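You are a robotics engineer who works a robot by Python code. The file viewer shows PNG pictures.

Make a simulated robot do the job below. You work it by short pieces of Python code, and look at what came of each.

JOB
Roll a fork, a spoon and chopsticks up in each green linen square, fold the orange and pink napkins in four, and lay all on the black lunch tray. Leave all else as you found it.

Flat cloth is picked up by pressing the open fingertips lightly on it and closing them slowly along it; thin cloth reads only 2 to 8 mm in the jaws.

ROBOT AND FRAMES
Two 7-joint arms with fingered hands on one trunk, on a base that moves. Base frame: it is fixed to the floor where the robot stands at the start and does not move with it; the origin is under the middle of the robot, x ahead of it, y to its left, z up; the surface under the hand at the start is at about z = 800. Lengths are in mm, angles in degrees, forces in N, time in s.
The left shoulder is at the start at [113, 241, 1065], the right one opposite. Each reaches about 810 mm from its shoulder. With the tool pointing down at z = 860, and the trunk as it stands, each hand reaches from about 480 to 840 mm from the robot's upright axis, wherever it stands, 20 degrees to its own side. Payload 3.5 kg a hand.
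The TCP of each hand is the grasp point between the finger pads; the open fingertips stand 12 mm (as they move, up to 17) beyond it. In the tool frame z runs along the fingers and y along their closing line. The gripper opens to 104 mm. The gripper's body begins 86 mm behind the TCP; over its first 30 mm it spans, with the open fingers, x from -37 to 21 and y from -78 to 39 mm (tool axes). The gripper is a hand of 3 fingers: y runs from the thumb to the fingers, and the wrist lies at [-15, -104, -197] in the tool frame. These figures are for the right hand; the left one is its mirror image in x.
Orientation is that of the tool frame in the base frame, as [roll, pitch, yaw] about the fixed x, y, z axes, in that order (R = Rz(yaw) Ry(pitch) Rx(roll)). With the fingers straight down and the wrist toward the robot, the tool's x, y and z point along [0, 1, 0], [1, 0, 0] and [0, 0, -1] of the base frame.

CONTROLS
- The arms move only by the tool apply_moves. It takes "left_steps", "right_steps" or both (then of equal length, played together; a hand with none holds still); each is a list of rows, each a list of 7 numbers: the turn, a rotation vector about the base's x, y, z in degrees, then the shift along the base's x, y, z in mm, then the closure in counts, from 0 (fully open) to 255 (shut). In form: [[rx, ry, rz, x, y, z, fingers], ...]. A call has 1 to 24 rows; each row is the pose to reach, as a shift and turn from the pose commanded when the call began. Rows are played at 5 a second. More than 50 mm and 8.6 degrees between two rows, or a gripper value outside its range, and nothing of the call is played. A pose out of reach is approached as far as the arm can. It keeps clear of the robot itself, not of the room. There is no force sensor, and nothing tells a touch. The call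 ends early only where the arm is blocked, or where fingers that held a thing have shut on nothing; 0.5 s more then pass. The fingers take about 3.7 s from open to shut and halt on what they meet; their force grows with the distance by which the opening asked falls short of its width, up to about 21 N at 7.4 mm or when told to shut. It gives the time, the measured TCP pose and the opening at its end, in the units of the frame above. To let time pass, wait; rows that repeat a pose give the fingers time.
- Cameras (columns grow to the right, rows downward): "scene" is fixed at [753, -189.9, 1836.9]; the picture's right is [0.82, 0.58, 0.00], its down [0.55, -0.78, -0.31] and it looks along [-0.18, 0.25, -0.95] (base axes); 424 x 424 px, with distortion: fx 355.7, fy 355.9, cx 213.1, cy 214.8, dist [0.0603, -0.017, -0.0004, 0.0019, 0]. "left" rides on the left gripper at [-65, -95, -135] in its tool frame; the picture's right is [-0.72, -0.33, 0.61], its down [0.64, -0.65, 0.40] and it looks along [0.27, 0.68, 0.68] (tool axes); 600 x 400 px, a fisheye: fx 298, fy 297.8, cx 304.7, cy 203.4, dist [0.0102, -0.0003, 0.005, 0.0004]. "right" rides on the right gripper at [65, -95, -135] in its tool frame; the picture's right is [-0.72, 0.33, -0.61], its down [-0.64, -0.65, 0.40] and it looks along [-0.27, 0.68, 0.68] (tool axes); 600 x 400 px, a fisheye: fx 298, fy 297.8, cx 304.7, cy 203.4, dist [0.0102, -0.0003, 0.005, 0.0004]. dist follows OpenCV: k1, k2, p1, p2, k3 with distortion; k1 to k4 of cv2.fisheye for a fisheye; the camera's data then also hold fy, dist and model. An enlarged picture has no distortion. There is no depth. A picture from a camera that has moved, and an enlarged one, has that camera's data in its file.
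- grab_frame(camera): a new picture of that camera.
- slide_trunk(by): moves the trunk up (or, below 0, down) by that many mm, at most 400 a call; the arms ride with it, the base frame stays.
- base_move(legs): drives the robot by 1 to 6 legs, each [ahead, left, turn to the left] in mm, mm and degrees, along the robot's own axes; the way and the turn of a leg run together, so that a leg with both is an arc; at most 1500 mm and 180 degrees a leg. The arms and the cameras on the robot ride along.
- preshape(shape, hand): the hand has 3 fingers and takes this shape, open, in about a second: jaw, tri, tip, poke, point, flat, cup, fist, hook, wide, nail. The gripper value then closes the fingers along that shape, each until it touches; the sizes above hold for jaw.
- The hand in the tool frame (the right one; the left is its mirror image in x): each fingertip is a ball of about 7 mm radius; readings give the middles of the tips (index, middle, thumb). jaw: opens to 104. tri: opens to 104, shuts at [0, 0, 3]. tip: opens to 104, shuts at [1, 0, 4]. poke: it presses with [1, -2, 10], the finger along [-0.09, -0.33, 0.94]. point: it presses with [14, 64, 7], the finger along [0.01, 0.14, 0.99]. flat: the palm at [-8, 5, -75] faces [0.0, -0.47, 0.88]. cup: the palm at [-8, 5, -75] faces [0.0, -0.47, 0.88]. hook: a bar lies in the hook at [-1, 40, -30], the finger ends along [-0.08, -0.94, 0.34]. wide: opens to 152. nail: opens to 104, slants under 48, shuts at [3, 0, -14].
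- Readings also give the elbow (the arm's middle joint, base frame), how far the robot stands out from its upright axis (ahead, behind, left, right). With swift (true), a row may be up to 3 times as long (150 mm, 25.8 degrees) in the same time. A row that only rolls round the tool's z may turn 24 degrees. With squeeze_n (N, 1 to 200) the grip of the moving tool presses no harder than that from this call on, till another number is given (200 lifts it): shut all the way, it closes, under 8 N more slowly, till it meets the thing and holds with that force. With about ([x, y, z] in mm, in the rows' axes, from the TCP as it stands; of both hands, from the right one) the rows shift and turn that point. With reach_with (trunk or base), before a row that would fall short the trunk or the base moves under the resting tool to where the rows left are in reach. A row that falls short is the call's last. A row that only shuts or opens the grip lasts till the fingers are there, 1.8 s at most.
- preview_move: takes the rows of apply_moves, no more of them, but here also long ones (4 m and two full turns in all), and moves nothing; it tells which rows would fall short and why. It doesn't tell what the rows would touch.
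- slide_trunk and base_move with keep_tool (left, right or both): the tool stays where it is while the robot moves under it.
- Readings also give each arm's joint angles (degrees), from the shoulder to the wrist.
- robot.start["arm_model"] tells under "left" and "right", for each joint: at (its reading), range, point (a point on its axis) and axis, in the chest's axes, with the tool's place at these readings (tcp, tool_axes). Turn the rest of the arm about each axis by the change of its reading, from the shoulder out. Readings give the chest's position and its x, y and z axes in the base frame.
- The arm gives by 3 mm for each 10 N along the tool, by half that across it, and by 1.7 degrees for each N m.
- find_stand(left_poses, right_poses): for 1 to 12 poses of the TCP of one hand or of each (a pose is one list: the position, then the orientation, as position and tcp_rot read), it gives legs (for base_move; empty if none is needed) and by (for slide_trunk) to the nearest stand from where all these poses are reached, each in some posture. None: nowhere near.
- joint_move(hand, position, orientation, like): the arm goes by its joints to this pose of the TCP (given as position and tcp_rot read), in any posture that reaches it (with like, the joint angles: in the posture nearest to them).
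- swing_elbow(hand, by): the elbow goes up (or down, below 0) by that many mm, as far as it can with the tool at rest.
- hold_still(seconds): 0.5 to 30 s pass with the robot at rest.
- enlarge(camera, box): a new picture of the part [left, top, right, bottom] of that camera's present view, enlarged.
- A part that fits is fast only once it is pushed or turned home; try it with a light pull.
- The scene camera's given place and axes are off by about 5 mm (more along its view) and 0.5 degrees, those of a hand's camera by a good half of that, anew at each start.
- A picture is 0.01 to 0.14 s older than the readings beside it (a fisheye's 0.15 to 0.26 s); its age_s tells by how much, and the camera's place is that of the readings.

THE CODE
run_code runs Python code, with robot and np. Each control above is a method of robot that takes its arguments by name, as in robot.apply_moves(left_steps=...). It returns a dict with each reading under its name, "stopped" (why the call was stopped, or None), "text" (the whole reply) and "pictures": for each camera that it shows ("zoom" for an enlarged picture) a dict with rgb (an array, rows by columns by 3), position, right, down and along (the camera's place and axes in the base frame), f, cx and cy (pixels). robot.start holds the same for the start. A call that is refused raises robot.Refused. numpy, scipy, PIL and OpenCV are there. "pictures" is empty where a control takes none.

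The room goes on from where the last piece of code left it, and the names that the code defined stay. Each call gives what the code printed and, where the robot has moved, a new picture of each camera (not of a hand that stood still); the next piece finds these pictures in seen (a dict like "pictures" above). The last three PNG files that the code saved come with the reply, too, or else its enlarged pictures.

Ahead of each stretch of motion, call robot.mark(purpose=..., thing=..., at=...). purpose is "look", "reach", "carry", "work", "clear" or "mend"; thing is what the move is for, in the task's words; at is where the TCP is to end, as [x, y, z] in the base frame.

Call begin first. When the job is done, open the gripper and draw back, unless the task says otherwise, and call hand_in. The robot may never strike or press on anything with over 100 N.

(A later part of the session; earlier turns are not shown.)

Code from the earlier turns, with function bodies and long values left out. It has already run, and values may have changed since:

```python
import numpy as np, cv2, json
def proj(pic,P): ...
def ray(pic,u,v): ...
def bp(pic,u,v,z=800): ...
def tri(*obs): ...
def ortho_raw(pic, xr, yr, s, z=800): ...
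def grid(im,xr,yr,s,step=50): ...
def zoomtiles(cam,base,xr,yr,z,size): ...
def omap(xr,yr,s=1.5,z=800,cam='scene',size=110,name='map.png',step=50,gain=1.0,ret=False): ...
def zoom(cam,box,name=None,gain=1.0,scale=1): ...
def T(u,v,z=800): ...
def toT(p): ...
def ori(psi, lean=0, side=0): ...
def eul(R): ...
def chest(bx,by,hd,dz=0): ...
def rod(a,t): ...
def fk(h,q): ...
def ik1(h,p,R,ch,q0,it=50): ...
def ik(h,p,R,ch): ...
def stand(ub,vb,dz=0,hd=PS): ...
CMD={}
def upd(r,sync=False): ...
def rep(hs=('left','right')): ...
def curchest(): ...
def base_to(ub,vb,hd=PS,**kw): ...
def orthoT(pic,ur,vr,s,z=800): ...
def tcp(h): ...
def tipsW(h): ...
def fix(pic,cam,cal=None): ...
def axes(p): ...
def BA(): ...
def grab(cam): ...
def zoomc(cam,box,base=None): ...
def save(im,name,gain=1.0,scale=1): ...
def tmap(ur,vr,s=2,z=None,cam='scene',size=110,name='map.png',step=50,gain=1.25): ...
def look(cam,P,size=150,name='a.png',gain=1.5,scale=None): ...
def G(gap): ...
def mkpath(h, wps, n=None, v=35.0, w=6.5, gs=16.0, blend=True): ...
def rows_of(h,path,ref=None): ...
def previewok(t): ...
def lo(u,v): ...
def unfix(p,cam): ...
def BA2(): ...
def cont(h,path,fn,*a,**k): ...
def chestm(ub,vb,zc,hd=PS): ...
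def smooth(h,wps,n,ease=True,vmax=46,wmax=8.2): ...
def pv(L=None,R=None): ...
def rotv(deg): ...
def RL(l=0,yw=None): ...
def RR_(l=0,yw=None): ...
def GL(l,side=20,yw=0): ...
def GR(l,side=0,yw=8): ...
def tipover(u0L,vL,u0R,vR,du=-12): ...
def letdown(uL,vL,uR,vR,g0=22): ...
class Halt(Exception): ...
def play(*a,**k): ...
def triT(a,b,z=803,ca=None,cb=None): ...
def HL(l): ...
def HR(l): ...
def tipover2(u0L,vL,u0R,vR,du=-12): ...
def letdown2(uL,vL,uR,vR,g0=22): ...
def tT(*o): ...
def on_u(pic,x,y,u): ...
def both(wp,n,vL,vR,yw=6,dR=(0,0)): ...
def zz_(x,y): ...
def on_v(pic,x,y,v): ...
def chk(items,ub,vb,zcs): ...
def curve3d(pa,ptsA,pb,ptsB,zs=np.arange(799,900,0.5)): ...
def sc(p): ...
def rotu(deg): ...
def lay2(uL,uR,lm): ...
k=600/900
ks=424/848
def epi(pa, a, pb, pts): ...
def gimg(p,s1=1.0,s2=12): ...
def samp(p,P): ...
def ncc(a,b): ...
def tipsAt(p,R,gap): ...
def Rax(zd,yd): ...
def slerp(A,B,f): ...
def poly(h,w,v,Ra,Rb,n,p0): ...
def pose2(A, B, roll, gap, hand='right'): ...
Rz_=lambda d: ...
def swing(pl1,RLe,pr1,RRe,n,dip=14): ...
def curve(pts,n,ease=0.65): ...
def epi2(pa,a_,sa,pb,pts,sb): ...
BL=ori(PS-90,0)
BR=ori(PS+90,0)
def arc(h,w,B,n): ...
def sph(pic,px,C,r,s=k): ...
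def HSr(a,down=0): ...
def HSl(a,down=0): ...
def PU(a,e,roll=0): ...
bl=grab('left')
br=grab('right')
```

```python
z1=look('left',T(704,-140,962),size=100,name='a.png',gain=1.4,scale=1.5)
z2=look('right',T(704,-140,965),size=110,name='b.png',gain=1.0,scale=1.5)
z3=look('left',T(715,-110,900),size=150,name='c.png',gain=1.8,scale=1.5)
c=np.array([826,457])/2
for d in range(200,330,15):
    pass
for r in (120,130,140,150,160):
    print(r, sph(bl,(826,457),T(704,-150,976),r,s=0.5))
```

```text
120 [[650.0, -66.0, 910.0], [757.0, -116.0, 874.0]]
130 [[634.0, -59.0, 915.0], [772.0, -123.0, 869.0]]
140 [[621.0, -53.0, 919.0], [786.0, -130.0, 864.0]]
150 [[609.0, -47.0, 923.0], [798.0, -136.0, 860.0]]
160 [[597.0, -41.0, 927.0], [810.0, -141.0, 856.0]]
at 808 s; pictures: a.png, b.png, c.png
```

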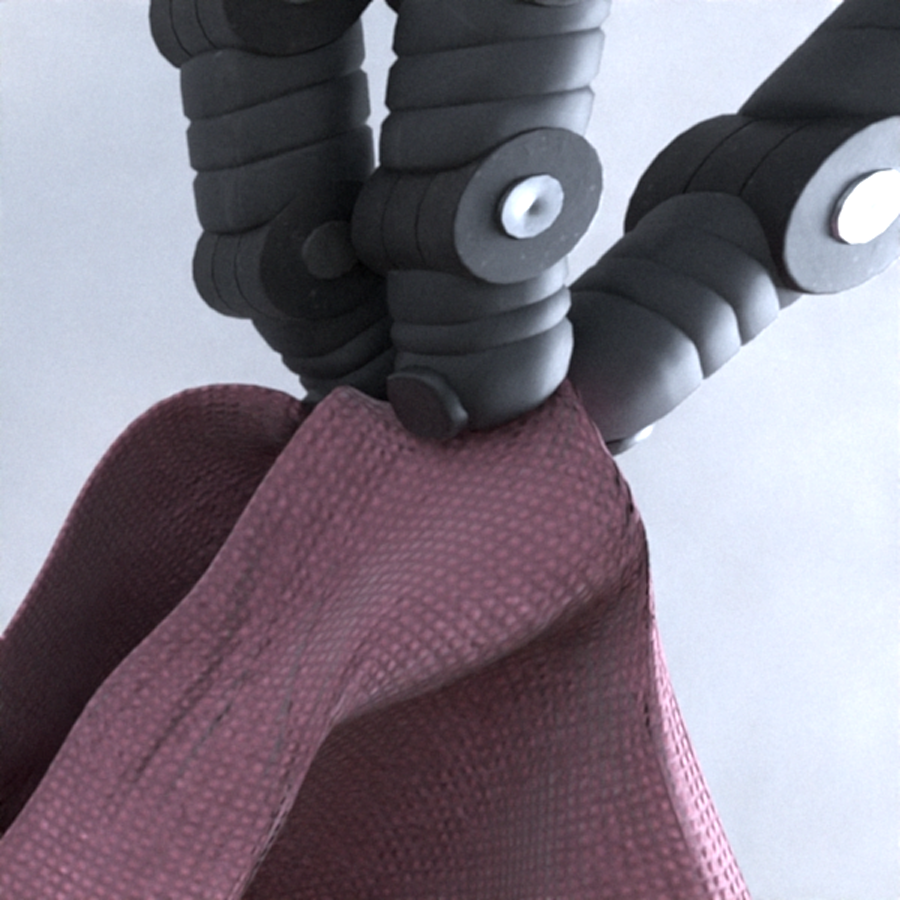

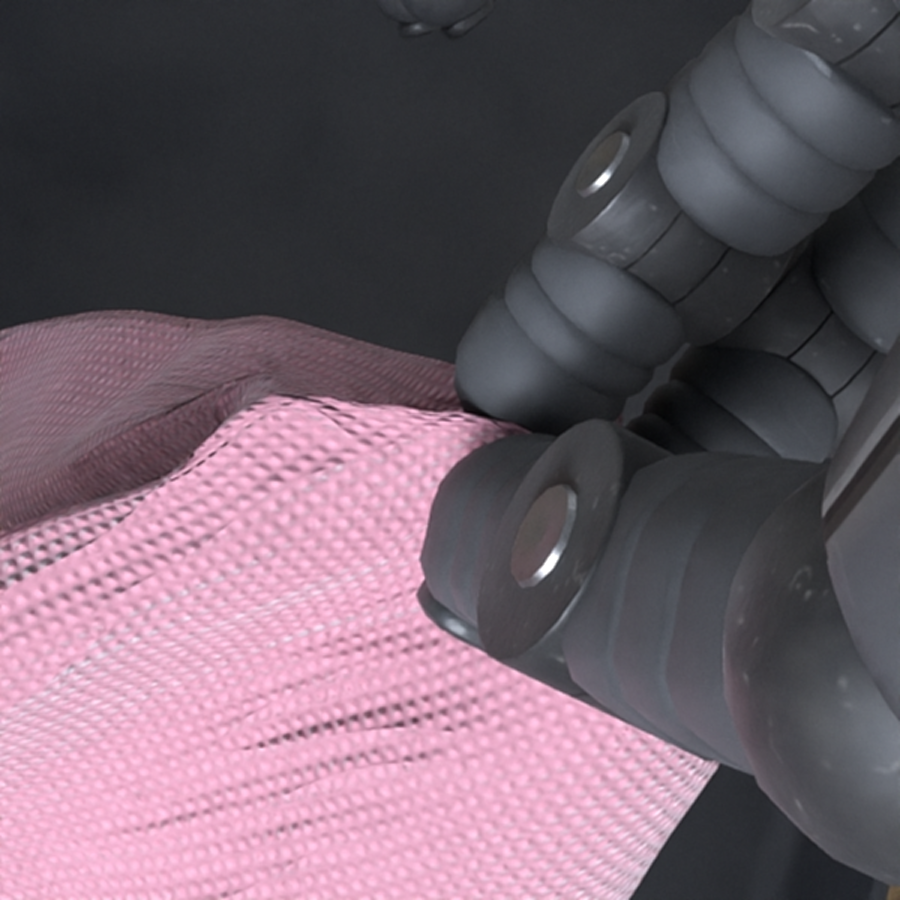

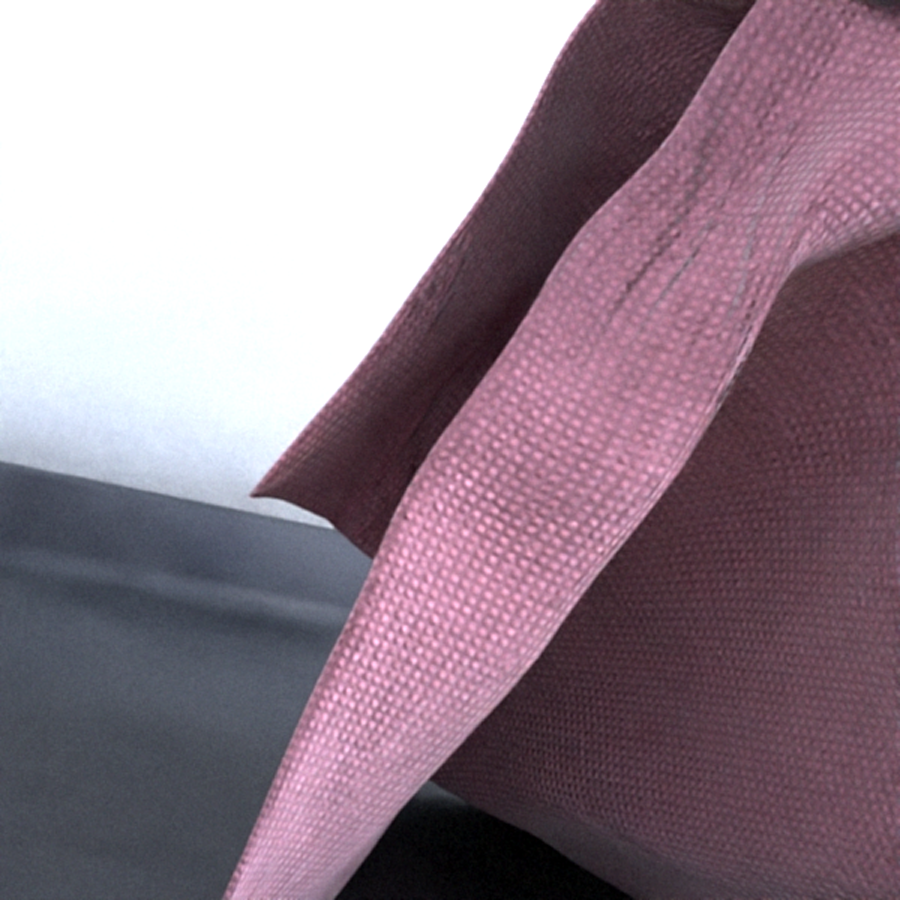

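```python
print([j['range'] for j in robot.start['arm_model']['left']['joints']] if 'joints' in robot.start['arm_model']['left'] else robot.start['arm_model']['left'].keys())
print(tT((bl,830/2,620/2),(br,447/2,545/2)), tT((bl,782/2,655/2),(br,443/2,497/2)))
RA=Rax([0.48,-0.60,-0.64],[0.80,0.58,0.10])
print(np.round([toT(RA[:,i]*100) for i in range(3)]))
Pg=np.array([696,-111,841.]); zt=toT(RA[:,2])
P0=Pg-np.array([0.6,-0.8,-0.15])*48
print(P0, 'wrist',np.round(toT(T(*Pg)+RA@np.array([15,-104,-197.]))))
L=smooth('left',[(T(*P0),RA,G(40))],5)
L2=cont('left',L,smooth,[(T(*Pg),RA,G(40))],5)
pv(L2)
```

```text
dict_keys(['at', 'range', 'point', 'axis', 'slides', 'tcp', 'tool_axes'])
(array([ 700.4, -115.8,  829.8]), [1.3, 1.3]) (array([684.4, -92.8, 824.7]), [2.8, 2.8])
[[-31.  56. -76.]
 [ 82.  57.   8.]
 [ 48. -60. -64.]]
[667.2 -72.6 848.2] wrist [512. -43. 947.]
every row is in reach
at 808 s; pictures: scene
```

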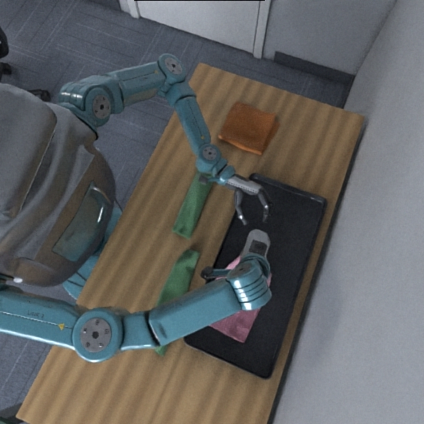

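```python
print(robot.start['arm_model']['left']['range'])
blA=bl
robot.mark(purpose='reach',thing='pink napkin corner',at=[float(x) for x in T(*Pg)])
P0=np.array([671,-72,849.])
L=smooth('left',[(T(*P0),RA,G(40))],5)
play(L,None); rep()
bl=grab('left'); save(bl['rgb'],'a.png',1.3,2)
br=grab('right'); 
z2=look('right',T(690,-100,845),size=130,name='b.png',gain=1.6,scale=1.5)
```

```text
[[-66.0, 170.0], [-23.0, 147.0], [-147.0, 147.0], [2.0, 144.0], [-164.0, 164.0], [-115.0, 115.0], [-172.0, 172.0]]
left T [670.1 -72.  848.8] err [-0.9 -0.  -0.2] rot err 0.2 gap 40.7 g 157 tips [[-5.9, 27.7, 4.4], [11.5, 28.8, 4.1], [0.0, -28.0, 3.3]] q [46, 52, -58, 126, 1, -61, 125] elb [334. 231. 947.]
t 809.2 stopped None
left T [670.1 -72.  848.8] err [-0.9 -0.  -0.2] rot err 0.2 gap 40.7 g 157 tips [[-5.9, 27.7, 4.4], [11.5, 28.8, 4.1], [0.0, -28.0, 3.3]] q [46, 52, -58, 126, 1, -61, 125] elb [334. 231. 947.]
right T [ 703.9 -149.3  979.5] err [-0.2  0.2 -0.1] rot err 0.0 gap 5.0 g 255 tips [[5.1, 9.3, 3.2], [-12.0, 8.0, 3.2], [1.1, -6.1, 0.9]] q [107, -3, -82, 42, 114, -72, -47] elb [ 505. -430. 1137.]
t 809.2 stopped None
at 809 s; pictures: scene, left, a.png, b.png
```

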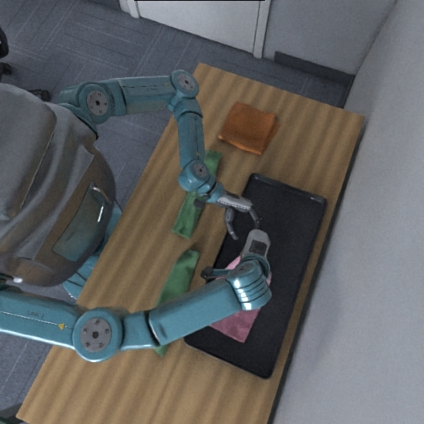

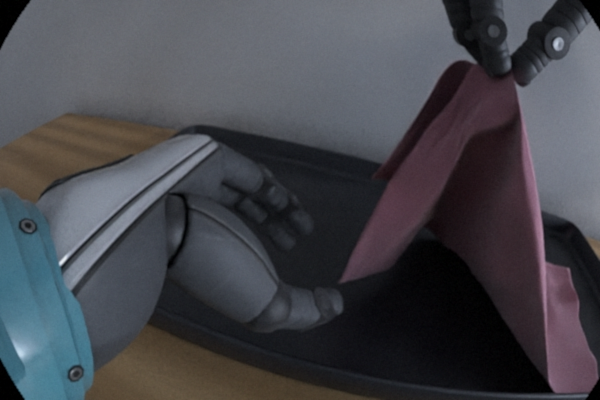

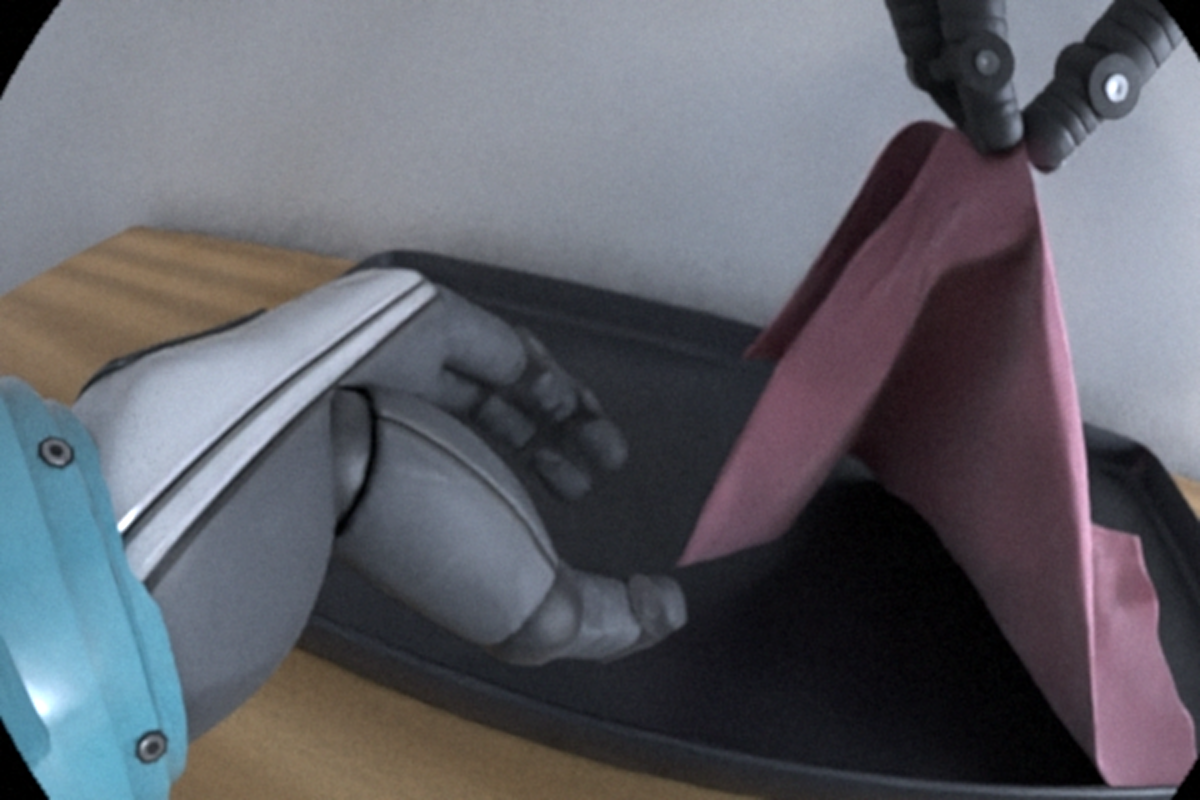

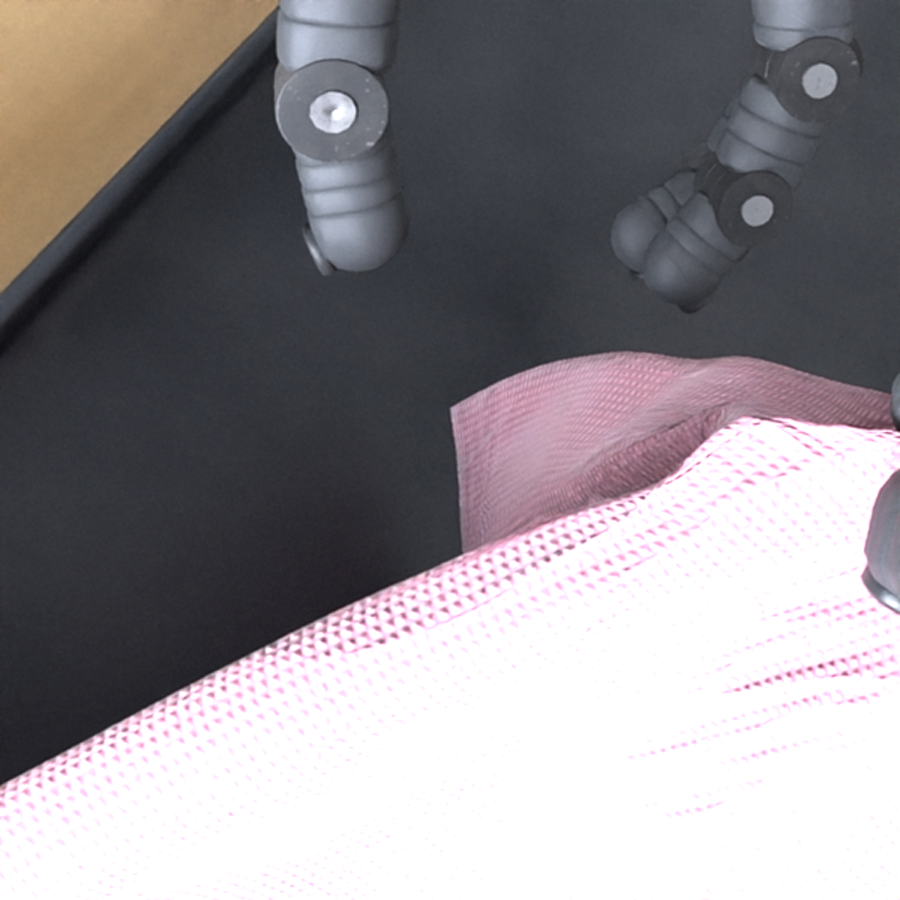

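```python
print('cam',np.round(toT(bl['position'])))
for nm,a,b in [('low corner',(782,655),(678,566)),('hem kink',(830,620),(780,538)),('top corner',(824,457),(745,357)),('hump',(958,251),(925,122)),('ridge top',(988,368),(938,275)),('pinch',(1030,272),(1000,152))]:
    print(nm,tT((blA,a[0]/2,a[1]/2),(bl,b[0]/2,b[1]/2)))
print(tT((bl,678/2,566/2),(br,443/2,497/2)),tT((bl,780/2,538/2),(br,447/2,545/2)))
z3=look('left',T(705,-112,865),size=170,name='c.png',gain=1.8,scale=1.5)
```

```text
cam [548. -84. 977.]
low corner (array([679.9, -93.1, 825.4]), [0.1, 0.1])
hem kink (array([ 719.9, -130.6,  813.3]), [1.5, 1.5])
top corner (array([715.9, -96.2, 887.4]), [0.2, 0.2])
hump (array([ 727.3, -130.5,  972. ]), [0.2, 0.2])
ridge top (array([ 699.7, -139.3,  935.7]), [0.2, 0.2])
pinch (array([ 699.2, -144.4,  971.9]), [0.1, 0.1])
(array([685.1, -91.6, 822.4]), [2.7, 2.7]) (array([ 696.5, -121.9,  837.9]), [4.0, 4.0])
at 809 s; pictures: c.png
```

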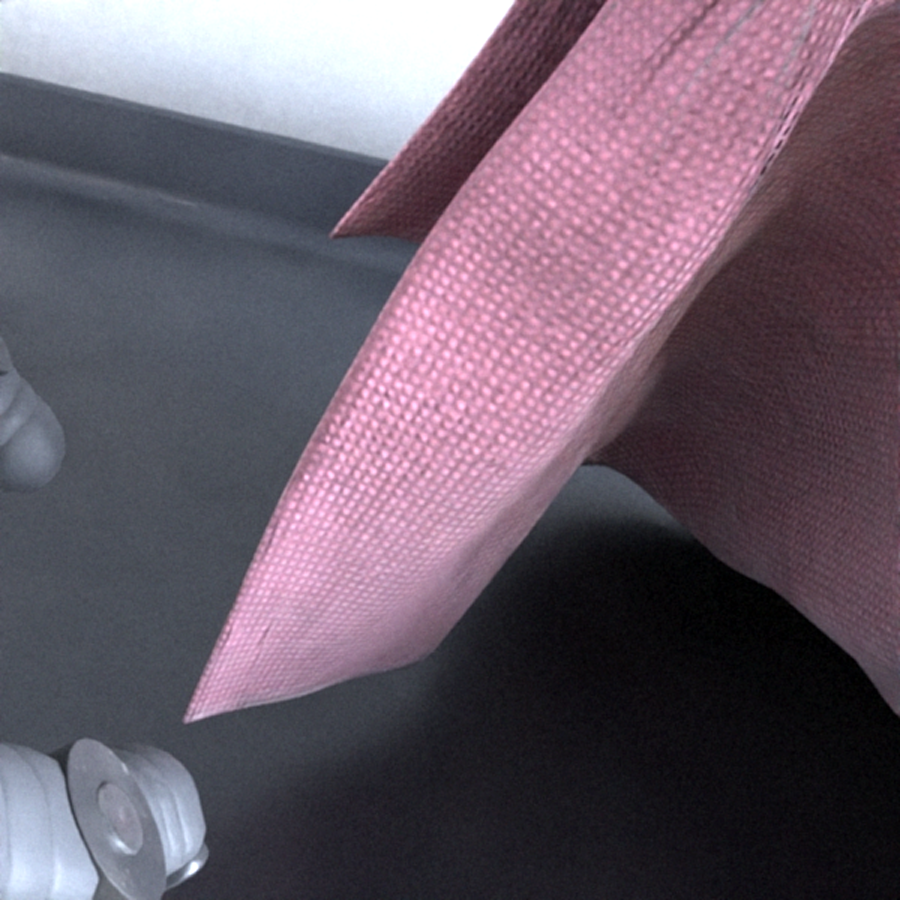

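```python
Pg=np.array([692,-107,840.])
robot.mark(purpose='reach',thing='pink napkin corner',at=[float(x) for x in T(*Pg)])
L=smooth('left',[(T(*Pg),RA,G(34))],4)
L=cont('left',L,mkpath,[(None,None,255,7)])
L+= [L[-1]]*2
play(L,None,squeeze_n=18); rep()
z3=look('left',T(695,-108,850),size=170,name='a.png',gain=1.8,scale=1.5)
z2=look('right',T(690,-100,845),size=130,name='b.png',gain=1.6,scale=1.5)
```

```text
left T [ 691.7 -107.2  839.6] err [-0.3 -0.2 -0.4] rot err 0.2 gap 0.0 g 255 tips [[-6.8, 3.1, 4.3], [9.7, 3.4, 3.6], [0.8, -6.6, 4.0]] q [48, 44, -59, 119, -1, -63, 123] elb [359. 197. 925.]
t 814.5 stopped None
left T [ 691.7 -107.2  839.6] err [-0.3 -0.2 -0.4] rot err 0.2 gap 0.0 g 255 tips [[-6.8, 3.1, 4.3], [9.7, 3.4, 3.6], [0.8, -6.6, 4.0]] q [48, 44, -59, 119, -1, -63, 123] elb [359. 197. 925.]
right T [ 704.  -149.5  979.4] err [ 0.   0.1 -0.2] rot err 0.1 gap 5.0 g 255 tips [[5.1, 9.3, 3.2], [-12.0, 8.0, 3.2], [1.1, -6.1, 0.9]] q [107, -3, -82, 42, 114, -72, -47] elb [ 505. -430. 1137.]
t 814.5 stopped None
at 815 s; pictures: scene, left, a.png, b.png
```

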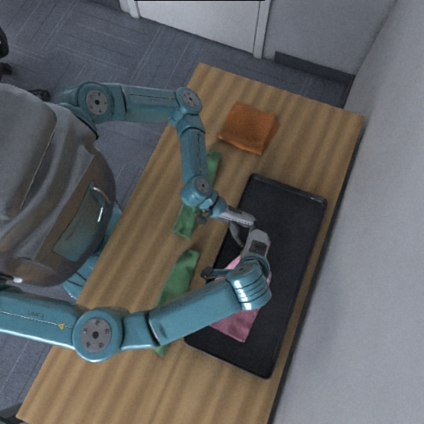

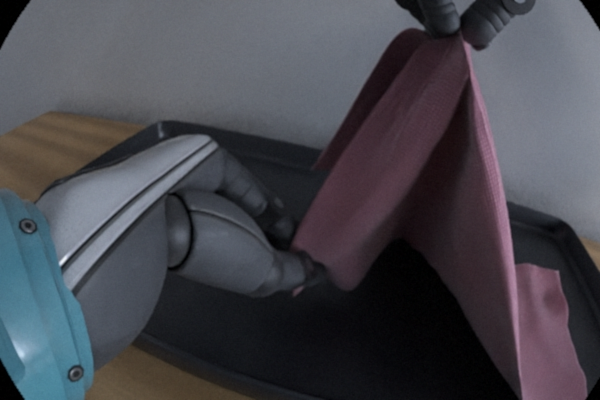

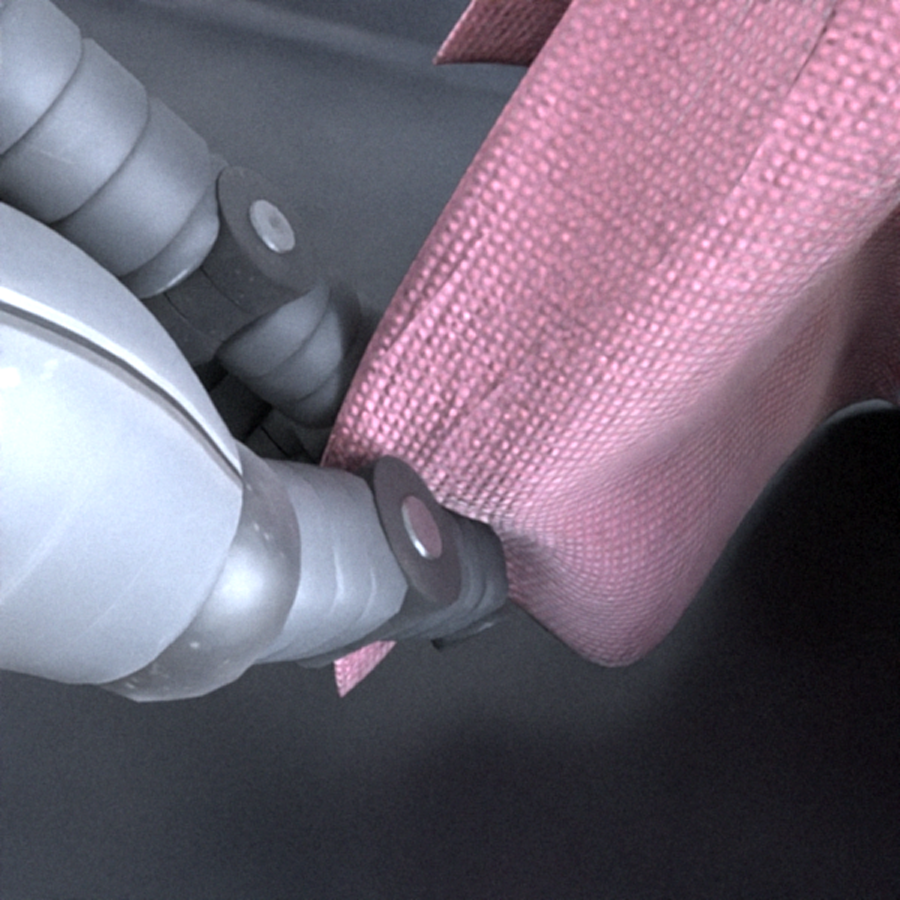

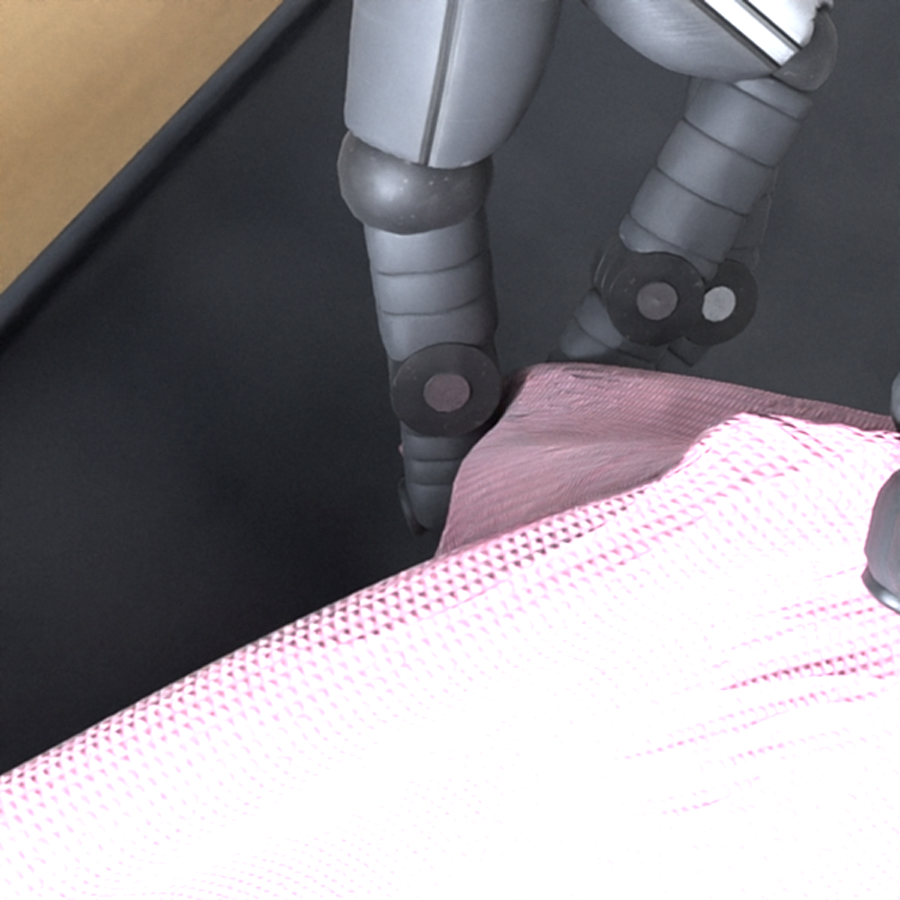

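```python
RB=rotu(-22)@rotv(-20)@BL
Rm=slerp(RA,RB,0.5)
print(np.round([toT(Rm[:,i]*100) for i in range(3)]), 'wrist mid',np.round(toT(T(725,-92,858)+Rm@np.array([15,-104,-197.]))))
L=smooth('left',[(T(722,-94,856),Rm,255),(T(762,-68,856),RB,255)],20)
Rr=smooth('right',[(T(692,-146,974),BR,255),(T(656,-92,918),BR,255)],len(L))
print(len(L),len(Rr),[round(np.linalg.norm(a[0]-b[0])) for a,b in zip(L,Rr)])
pv(L,Rr)
```

```text
[[ 54.  78. -31.]
 [ 77. -32.  55.]
 [ 33. -54. -77.]] wrist mid [588.  59. 949.]
20 20 [145, 142, 139, 136, 133, 130, 126, 123, 121, 120, 119, 118, 118, 118, 119, 120, 121, 123, 124, 125]
every row is in reach
at 815 s; pictures: scene
```

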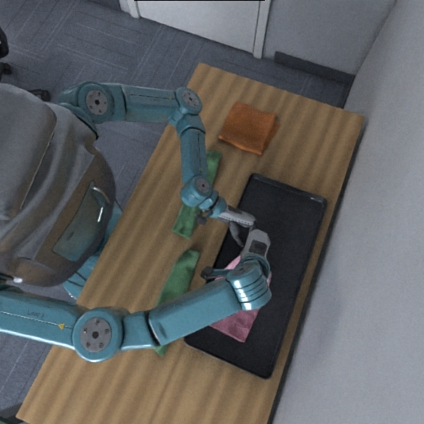

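```python
robot.mark(purpose='work',thing='pink napkin: spread the end',at=[float(x) for x in T(767,-66,856)])
L=smooth('left',[(T(724,-90,850),Rm,255),(T(767,-66,856),RB,255)],20)
Rr=smooth('right',[(T(684,-142,970),BR,255),(T(648,-96,922),BR,255)],len(L))
print([round(np.linalg.norm(a[0]-b[0])) for a,b in zip(L,Rr)])
play(L,Rr)
z3=look('left',T(725,-95,870),size=260,name='a.png',gain=1.4,scale=1.5)
z2=look('right',T(720,-100,860),size=300,name='b.png',gain=1.0,scale=1.5)
ps=look('scene',T(710,-150,840),size=150,name='c.png')
```

```text
[145, 144, 142, 140, 137, 135, 133, 131, 130, 129, 128, 128, 128, 129, 131, 132, 134, 136, 138, 139]
left T [766.2 -66.4 855.9] err [-0.8 -0.4 -0.1] rot err 0.4 gap 0.0 g 255 tips [[-6.3, 0.3, 3.0], [10.3, 6.0, 4.7], [3.2, -4.6, 3.4]] q [98, 39, -107, 62, -15, 46, 70] elb [ 458.  176. 1081.]
right T [648.5 -96.2 922.2] err [ 0.5 -0.2  0.2] rot err 0.4 gap 5.0 g 255 tips [[4.2, 9.4, 2.3], [-12.0, 8.0, 3.2], [1.1, -6.1, 0.9]] q [102, -2, -86, 60, 107, -61, -33] elb [ 508. -432. 1106.]
t 819.8 stopped None
at 820 s; pictures: scene, right, left, a.png, b.png, c.png
```

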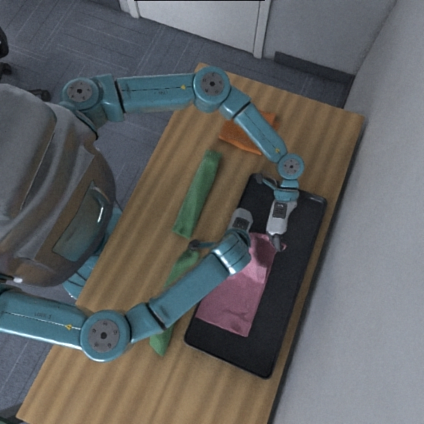

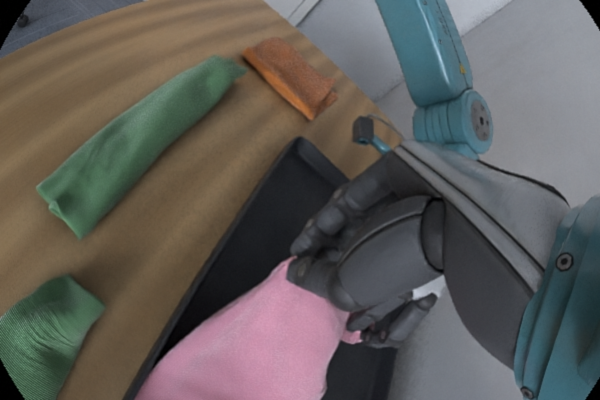

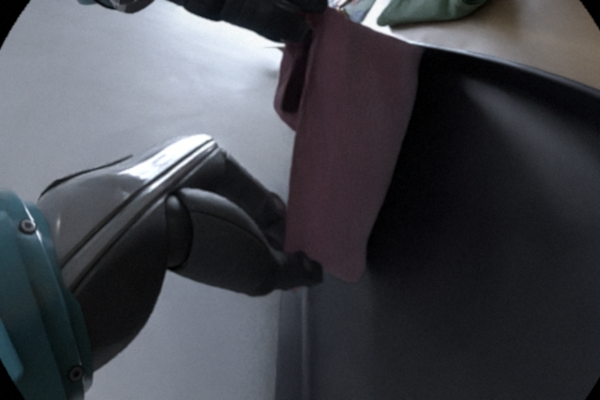

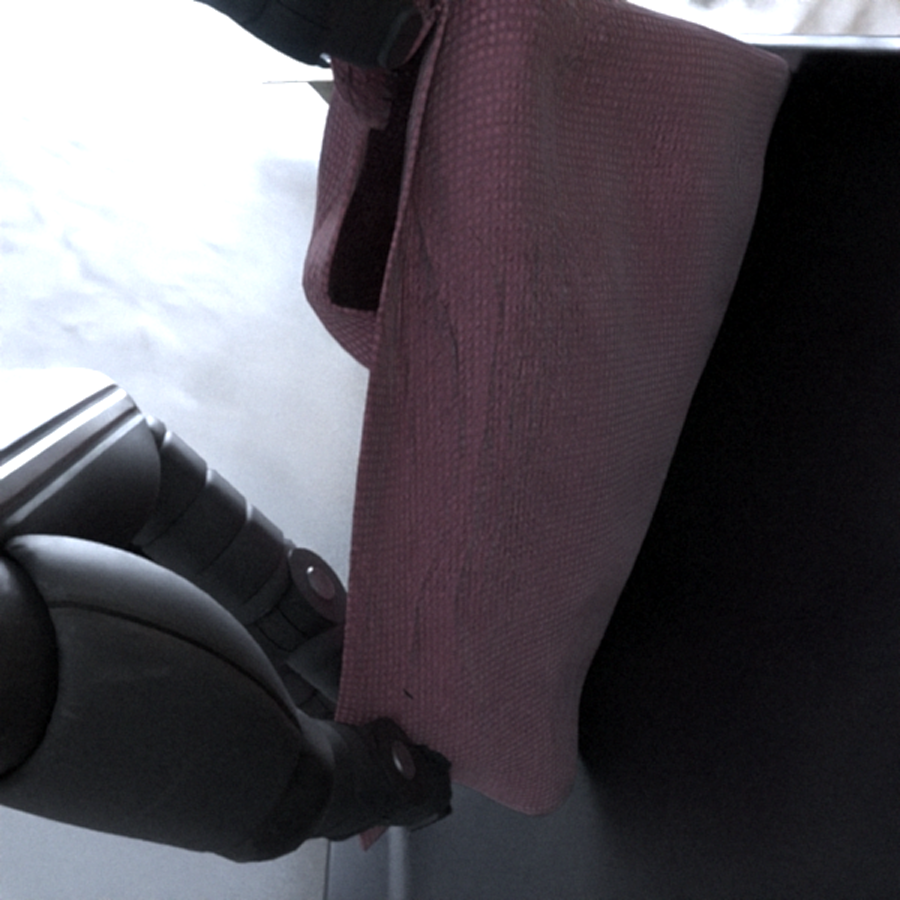

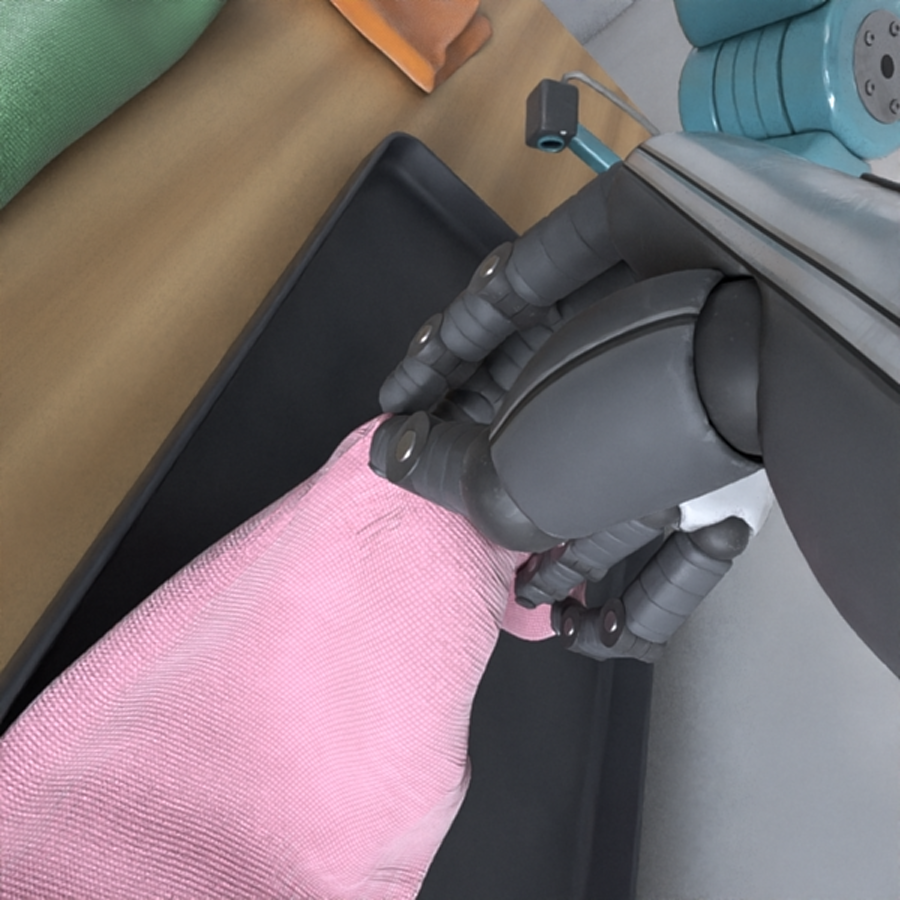

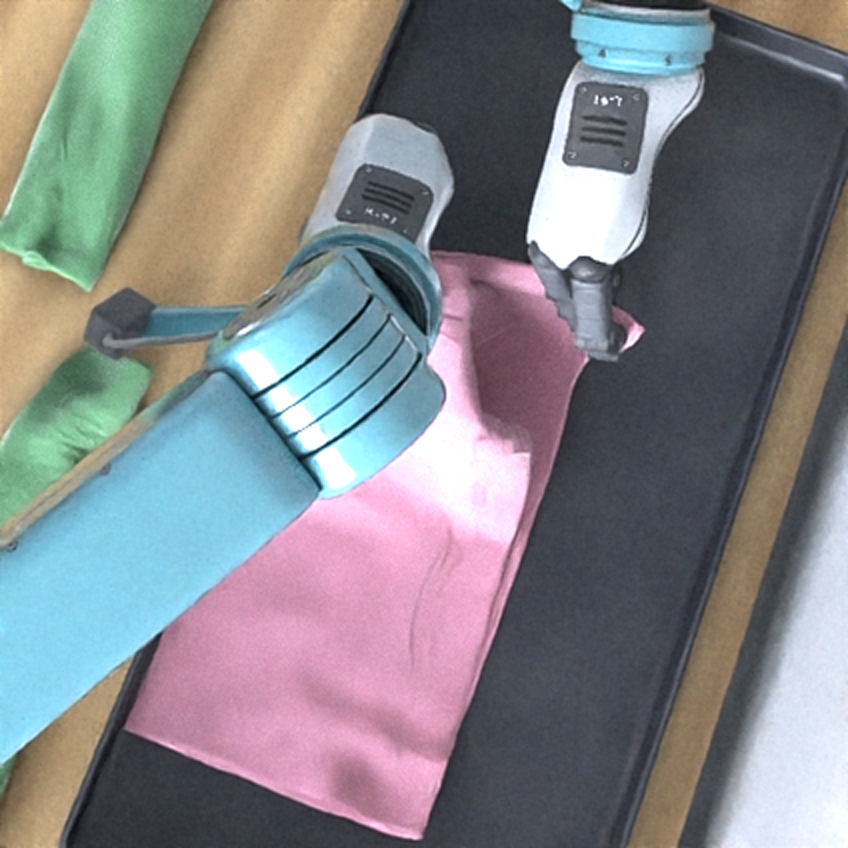

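```python
for nm,p,z in [('near right',(127,730),810),('far right',(420,838),806),('crease',(160,640),815),('hem1',(480,680),806),('hem2',(520,550),812),('hem3',(560,420),825),('loop hem',(528,455),850),('loop',(482,420),870),('corner',(642,330),855)]:
    print(nm,np.round(toT(bp(ps,p[0]*ks,p[1]*ks,z))))
zs=look('scene',T(740,-115,860),size=72,name='a.png',gain=1.3)
zl=look('left',T(690,-105,905),size=110,name='b.png',gain=2.6)
print(zs['rgb'].shape, zl['rgb'].shape, k, ks)
```

```text
near right [ 626. -339.  810.]
far right [ 778. -331.  806.]
crease [ 624. -294.  815.]
hem1 [ 779. -250.  806.]
hem2 [ 775. -183.  812.]
hem3 [ 770. -116.  825.]
loop hem [ 760. -144.  850.]
loop [ 732. -141.  870.]
corner [791. -64. 855.]
(424, 424, 3) (600, 600, 3) 0.6666666666666666 0.5
at 820 s; pictures: a.png, b.png
```

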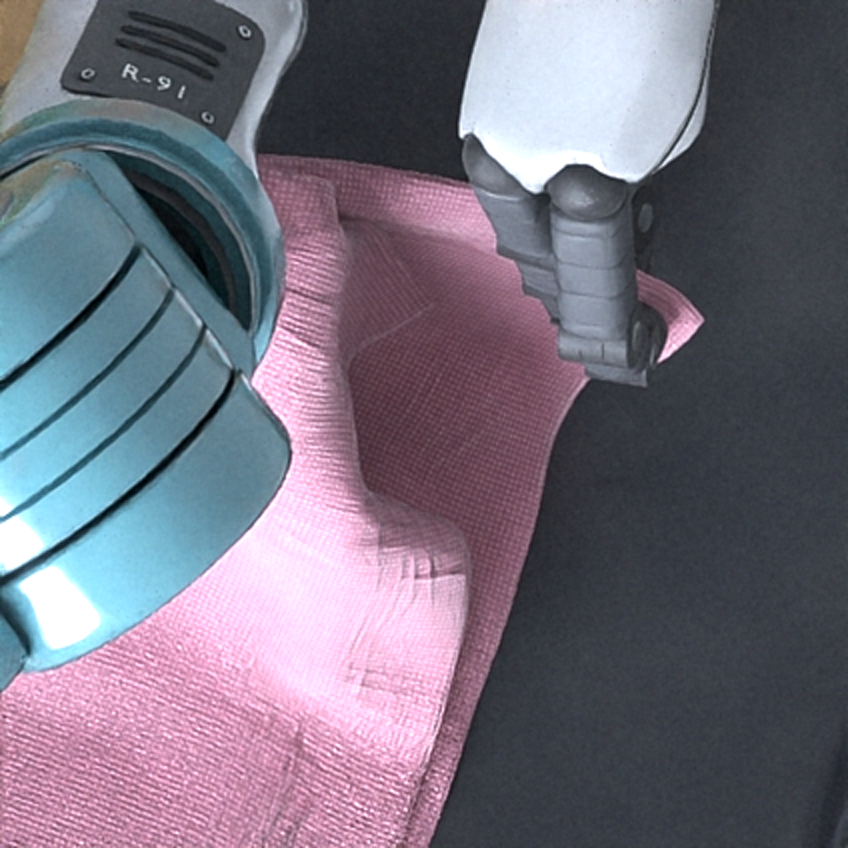

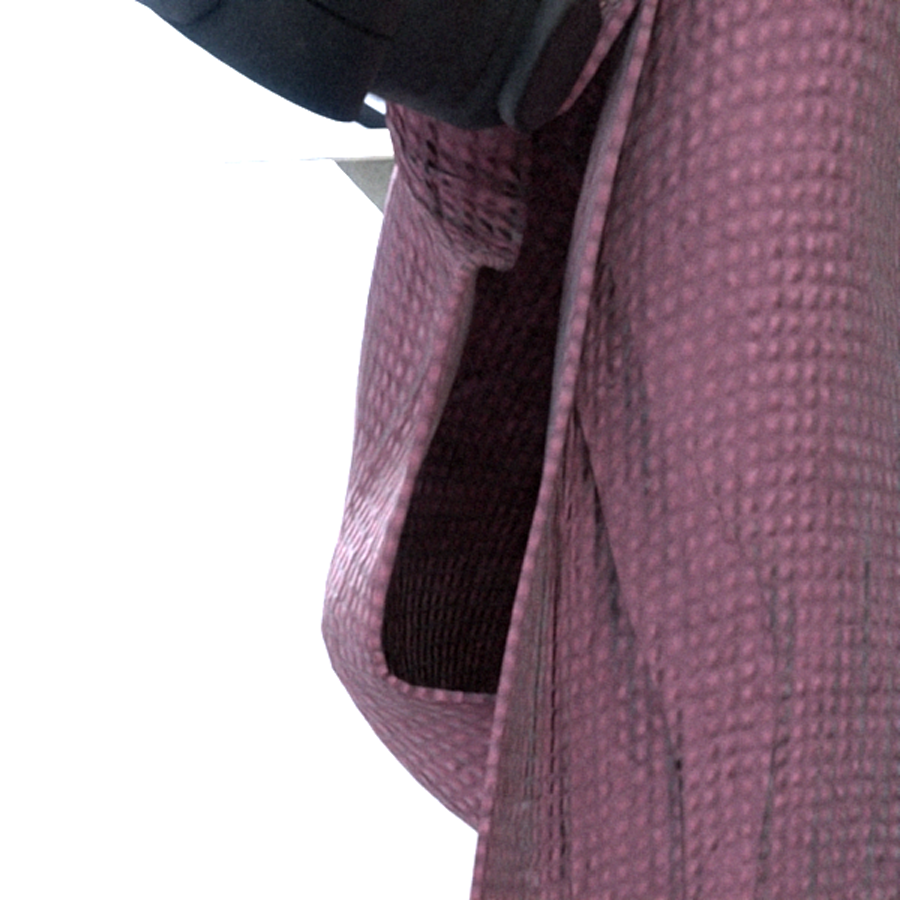

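```python
robot.mark(purpose='mend',thing='pink napkin: lay the lower corner flat',at=[float(x) for x in T(765,-35,821)])
L=smooth('left',[(T(766,-44,840),RB,255),(T(765,-35,821),RB,255)],8)
Rr=smooth('right',[(T(654,-70,897),BR,255)],len(L))
L=cont('left',L,mkpath,[(T(765,-35,824),RB,G(22),4),(T(763,-5,834),RB,G(32),3),(T(745,25,858),RB,G(36),3)])
Rr+= [Rr[-1]]*(len(L)-len(Rr))
play(L,Rr)
zl=look('left',T(715,-65,845),size=220,name='a.png',gain=1.8,scale=1.5)
ps=look('scene',T(730,-80,830),size=90,name='c.png',gain=1.3)
```

```text
left T [743.7  25.2 858.1] err [-1.3  0.2  0.1] rot err 0.4 gap 34.9 g 167 tips [[-6.2, 25.3, 5.0], [11.0, 25.4, 4.3], [-0.3, -25.5, 2.9]] q [97, 49, -105, 61, -16, 56, 65] elb [ 425.  218. 1080.]
right T [653.4 -70.1 896.9] err [-0.6 -0.1 -0.1] rot err 0.1 gap 5.0 g 255 tips [[4.2, 9.4, 2.3], [-12.0, 8.0, 3.2], [1.1, -6.1, 0.9]] q [100, -9, -88, 50, 108, -59, -37] elb [ 501. -399. 1096.]
t 825.1 stopped None
at 825 s; pictures: scene, right, left, a.png, c.png
```

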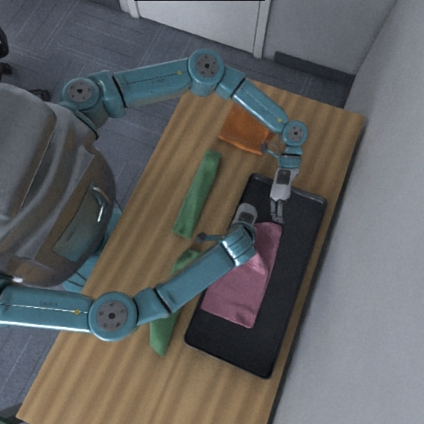

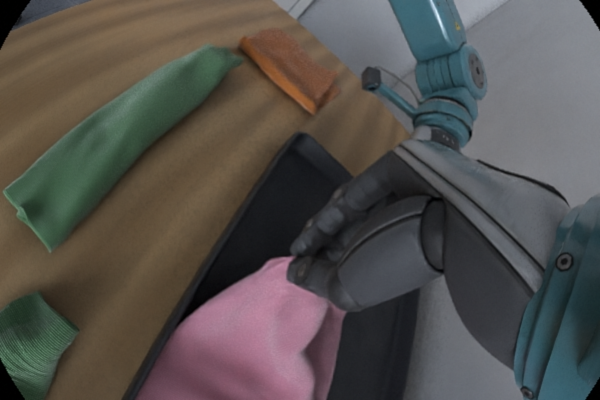

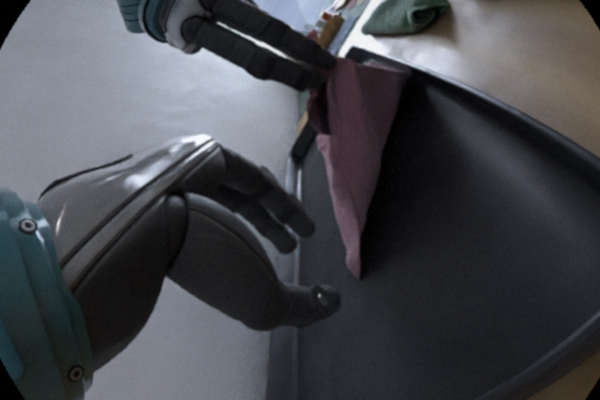

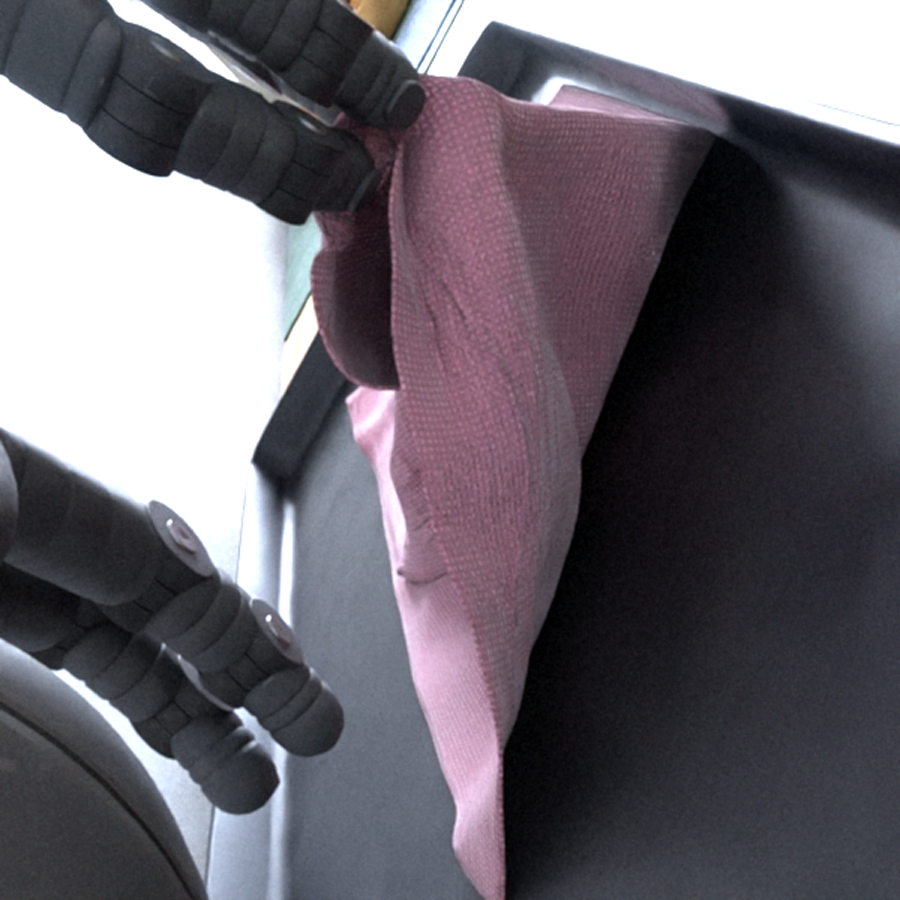

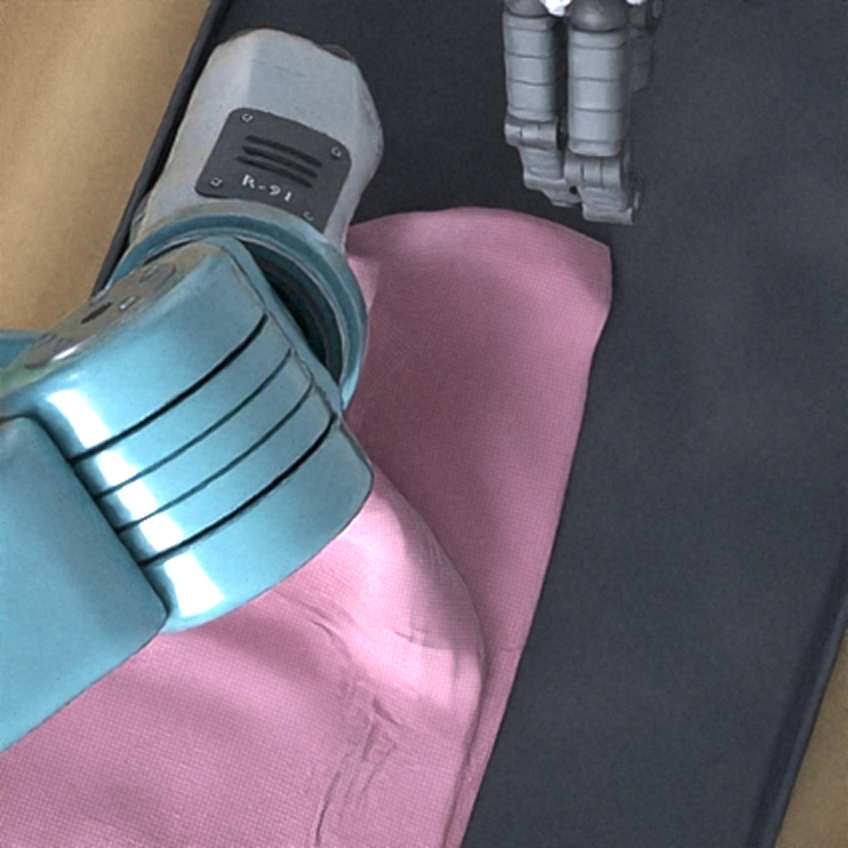

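```python
zs=look('scene',T(705,-75,850),size=50,name='c.png',gain=1.5)
zr=look('right',T(715,-100,850),size=200,name='b.png',gain=1.1,scale=1.5)
print('top corner',tT((zl,400*k,572*k),(ps,415*ks,350*ks)))
print('low corner',tT((zl,503*k,905*k),(ps,611*ks,250*ks)))
print('cam',np.round(toT(zl['position'])))
```

```text
top corner (array([723.7, -58.9, 840. ]), [8.6, 8.6])
low corner (array([763.2,   3.6, 802.4]), [0.3, 0.3])
cam [636. 155. 917.]
at 825 s; pictures: c.png, b.png
```

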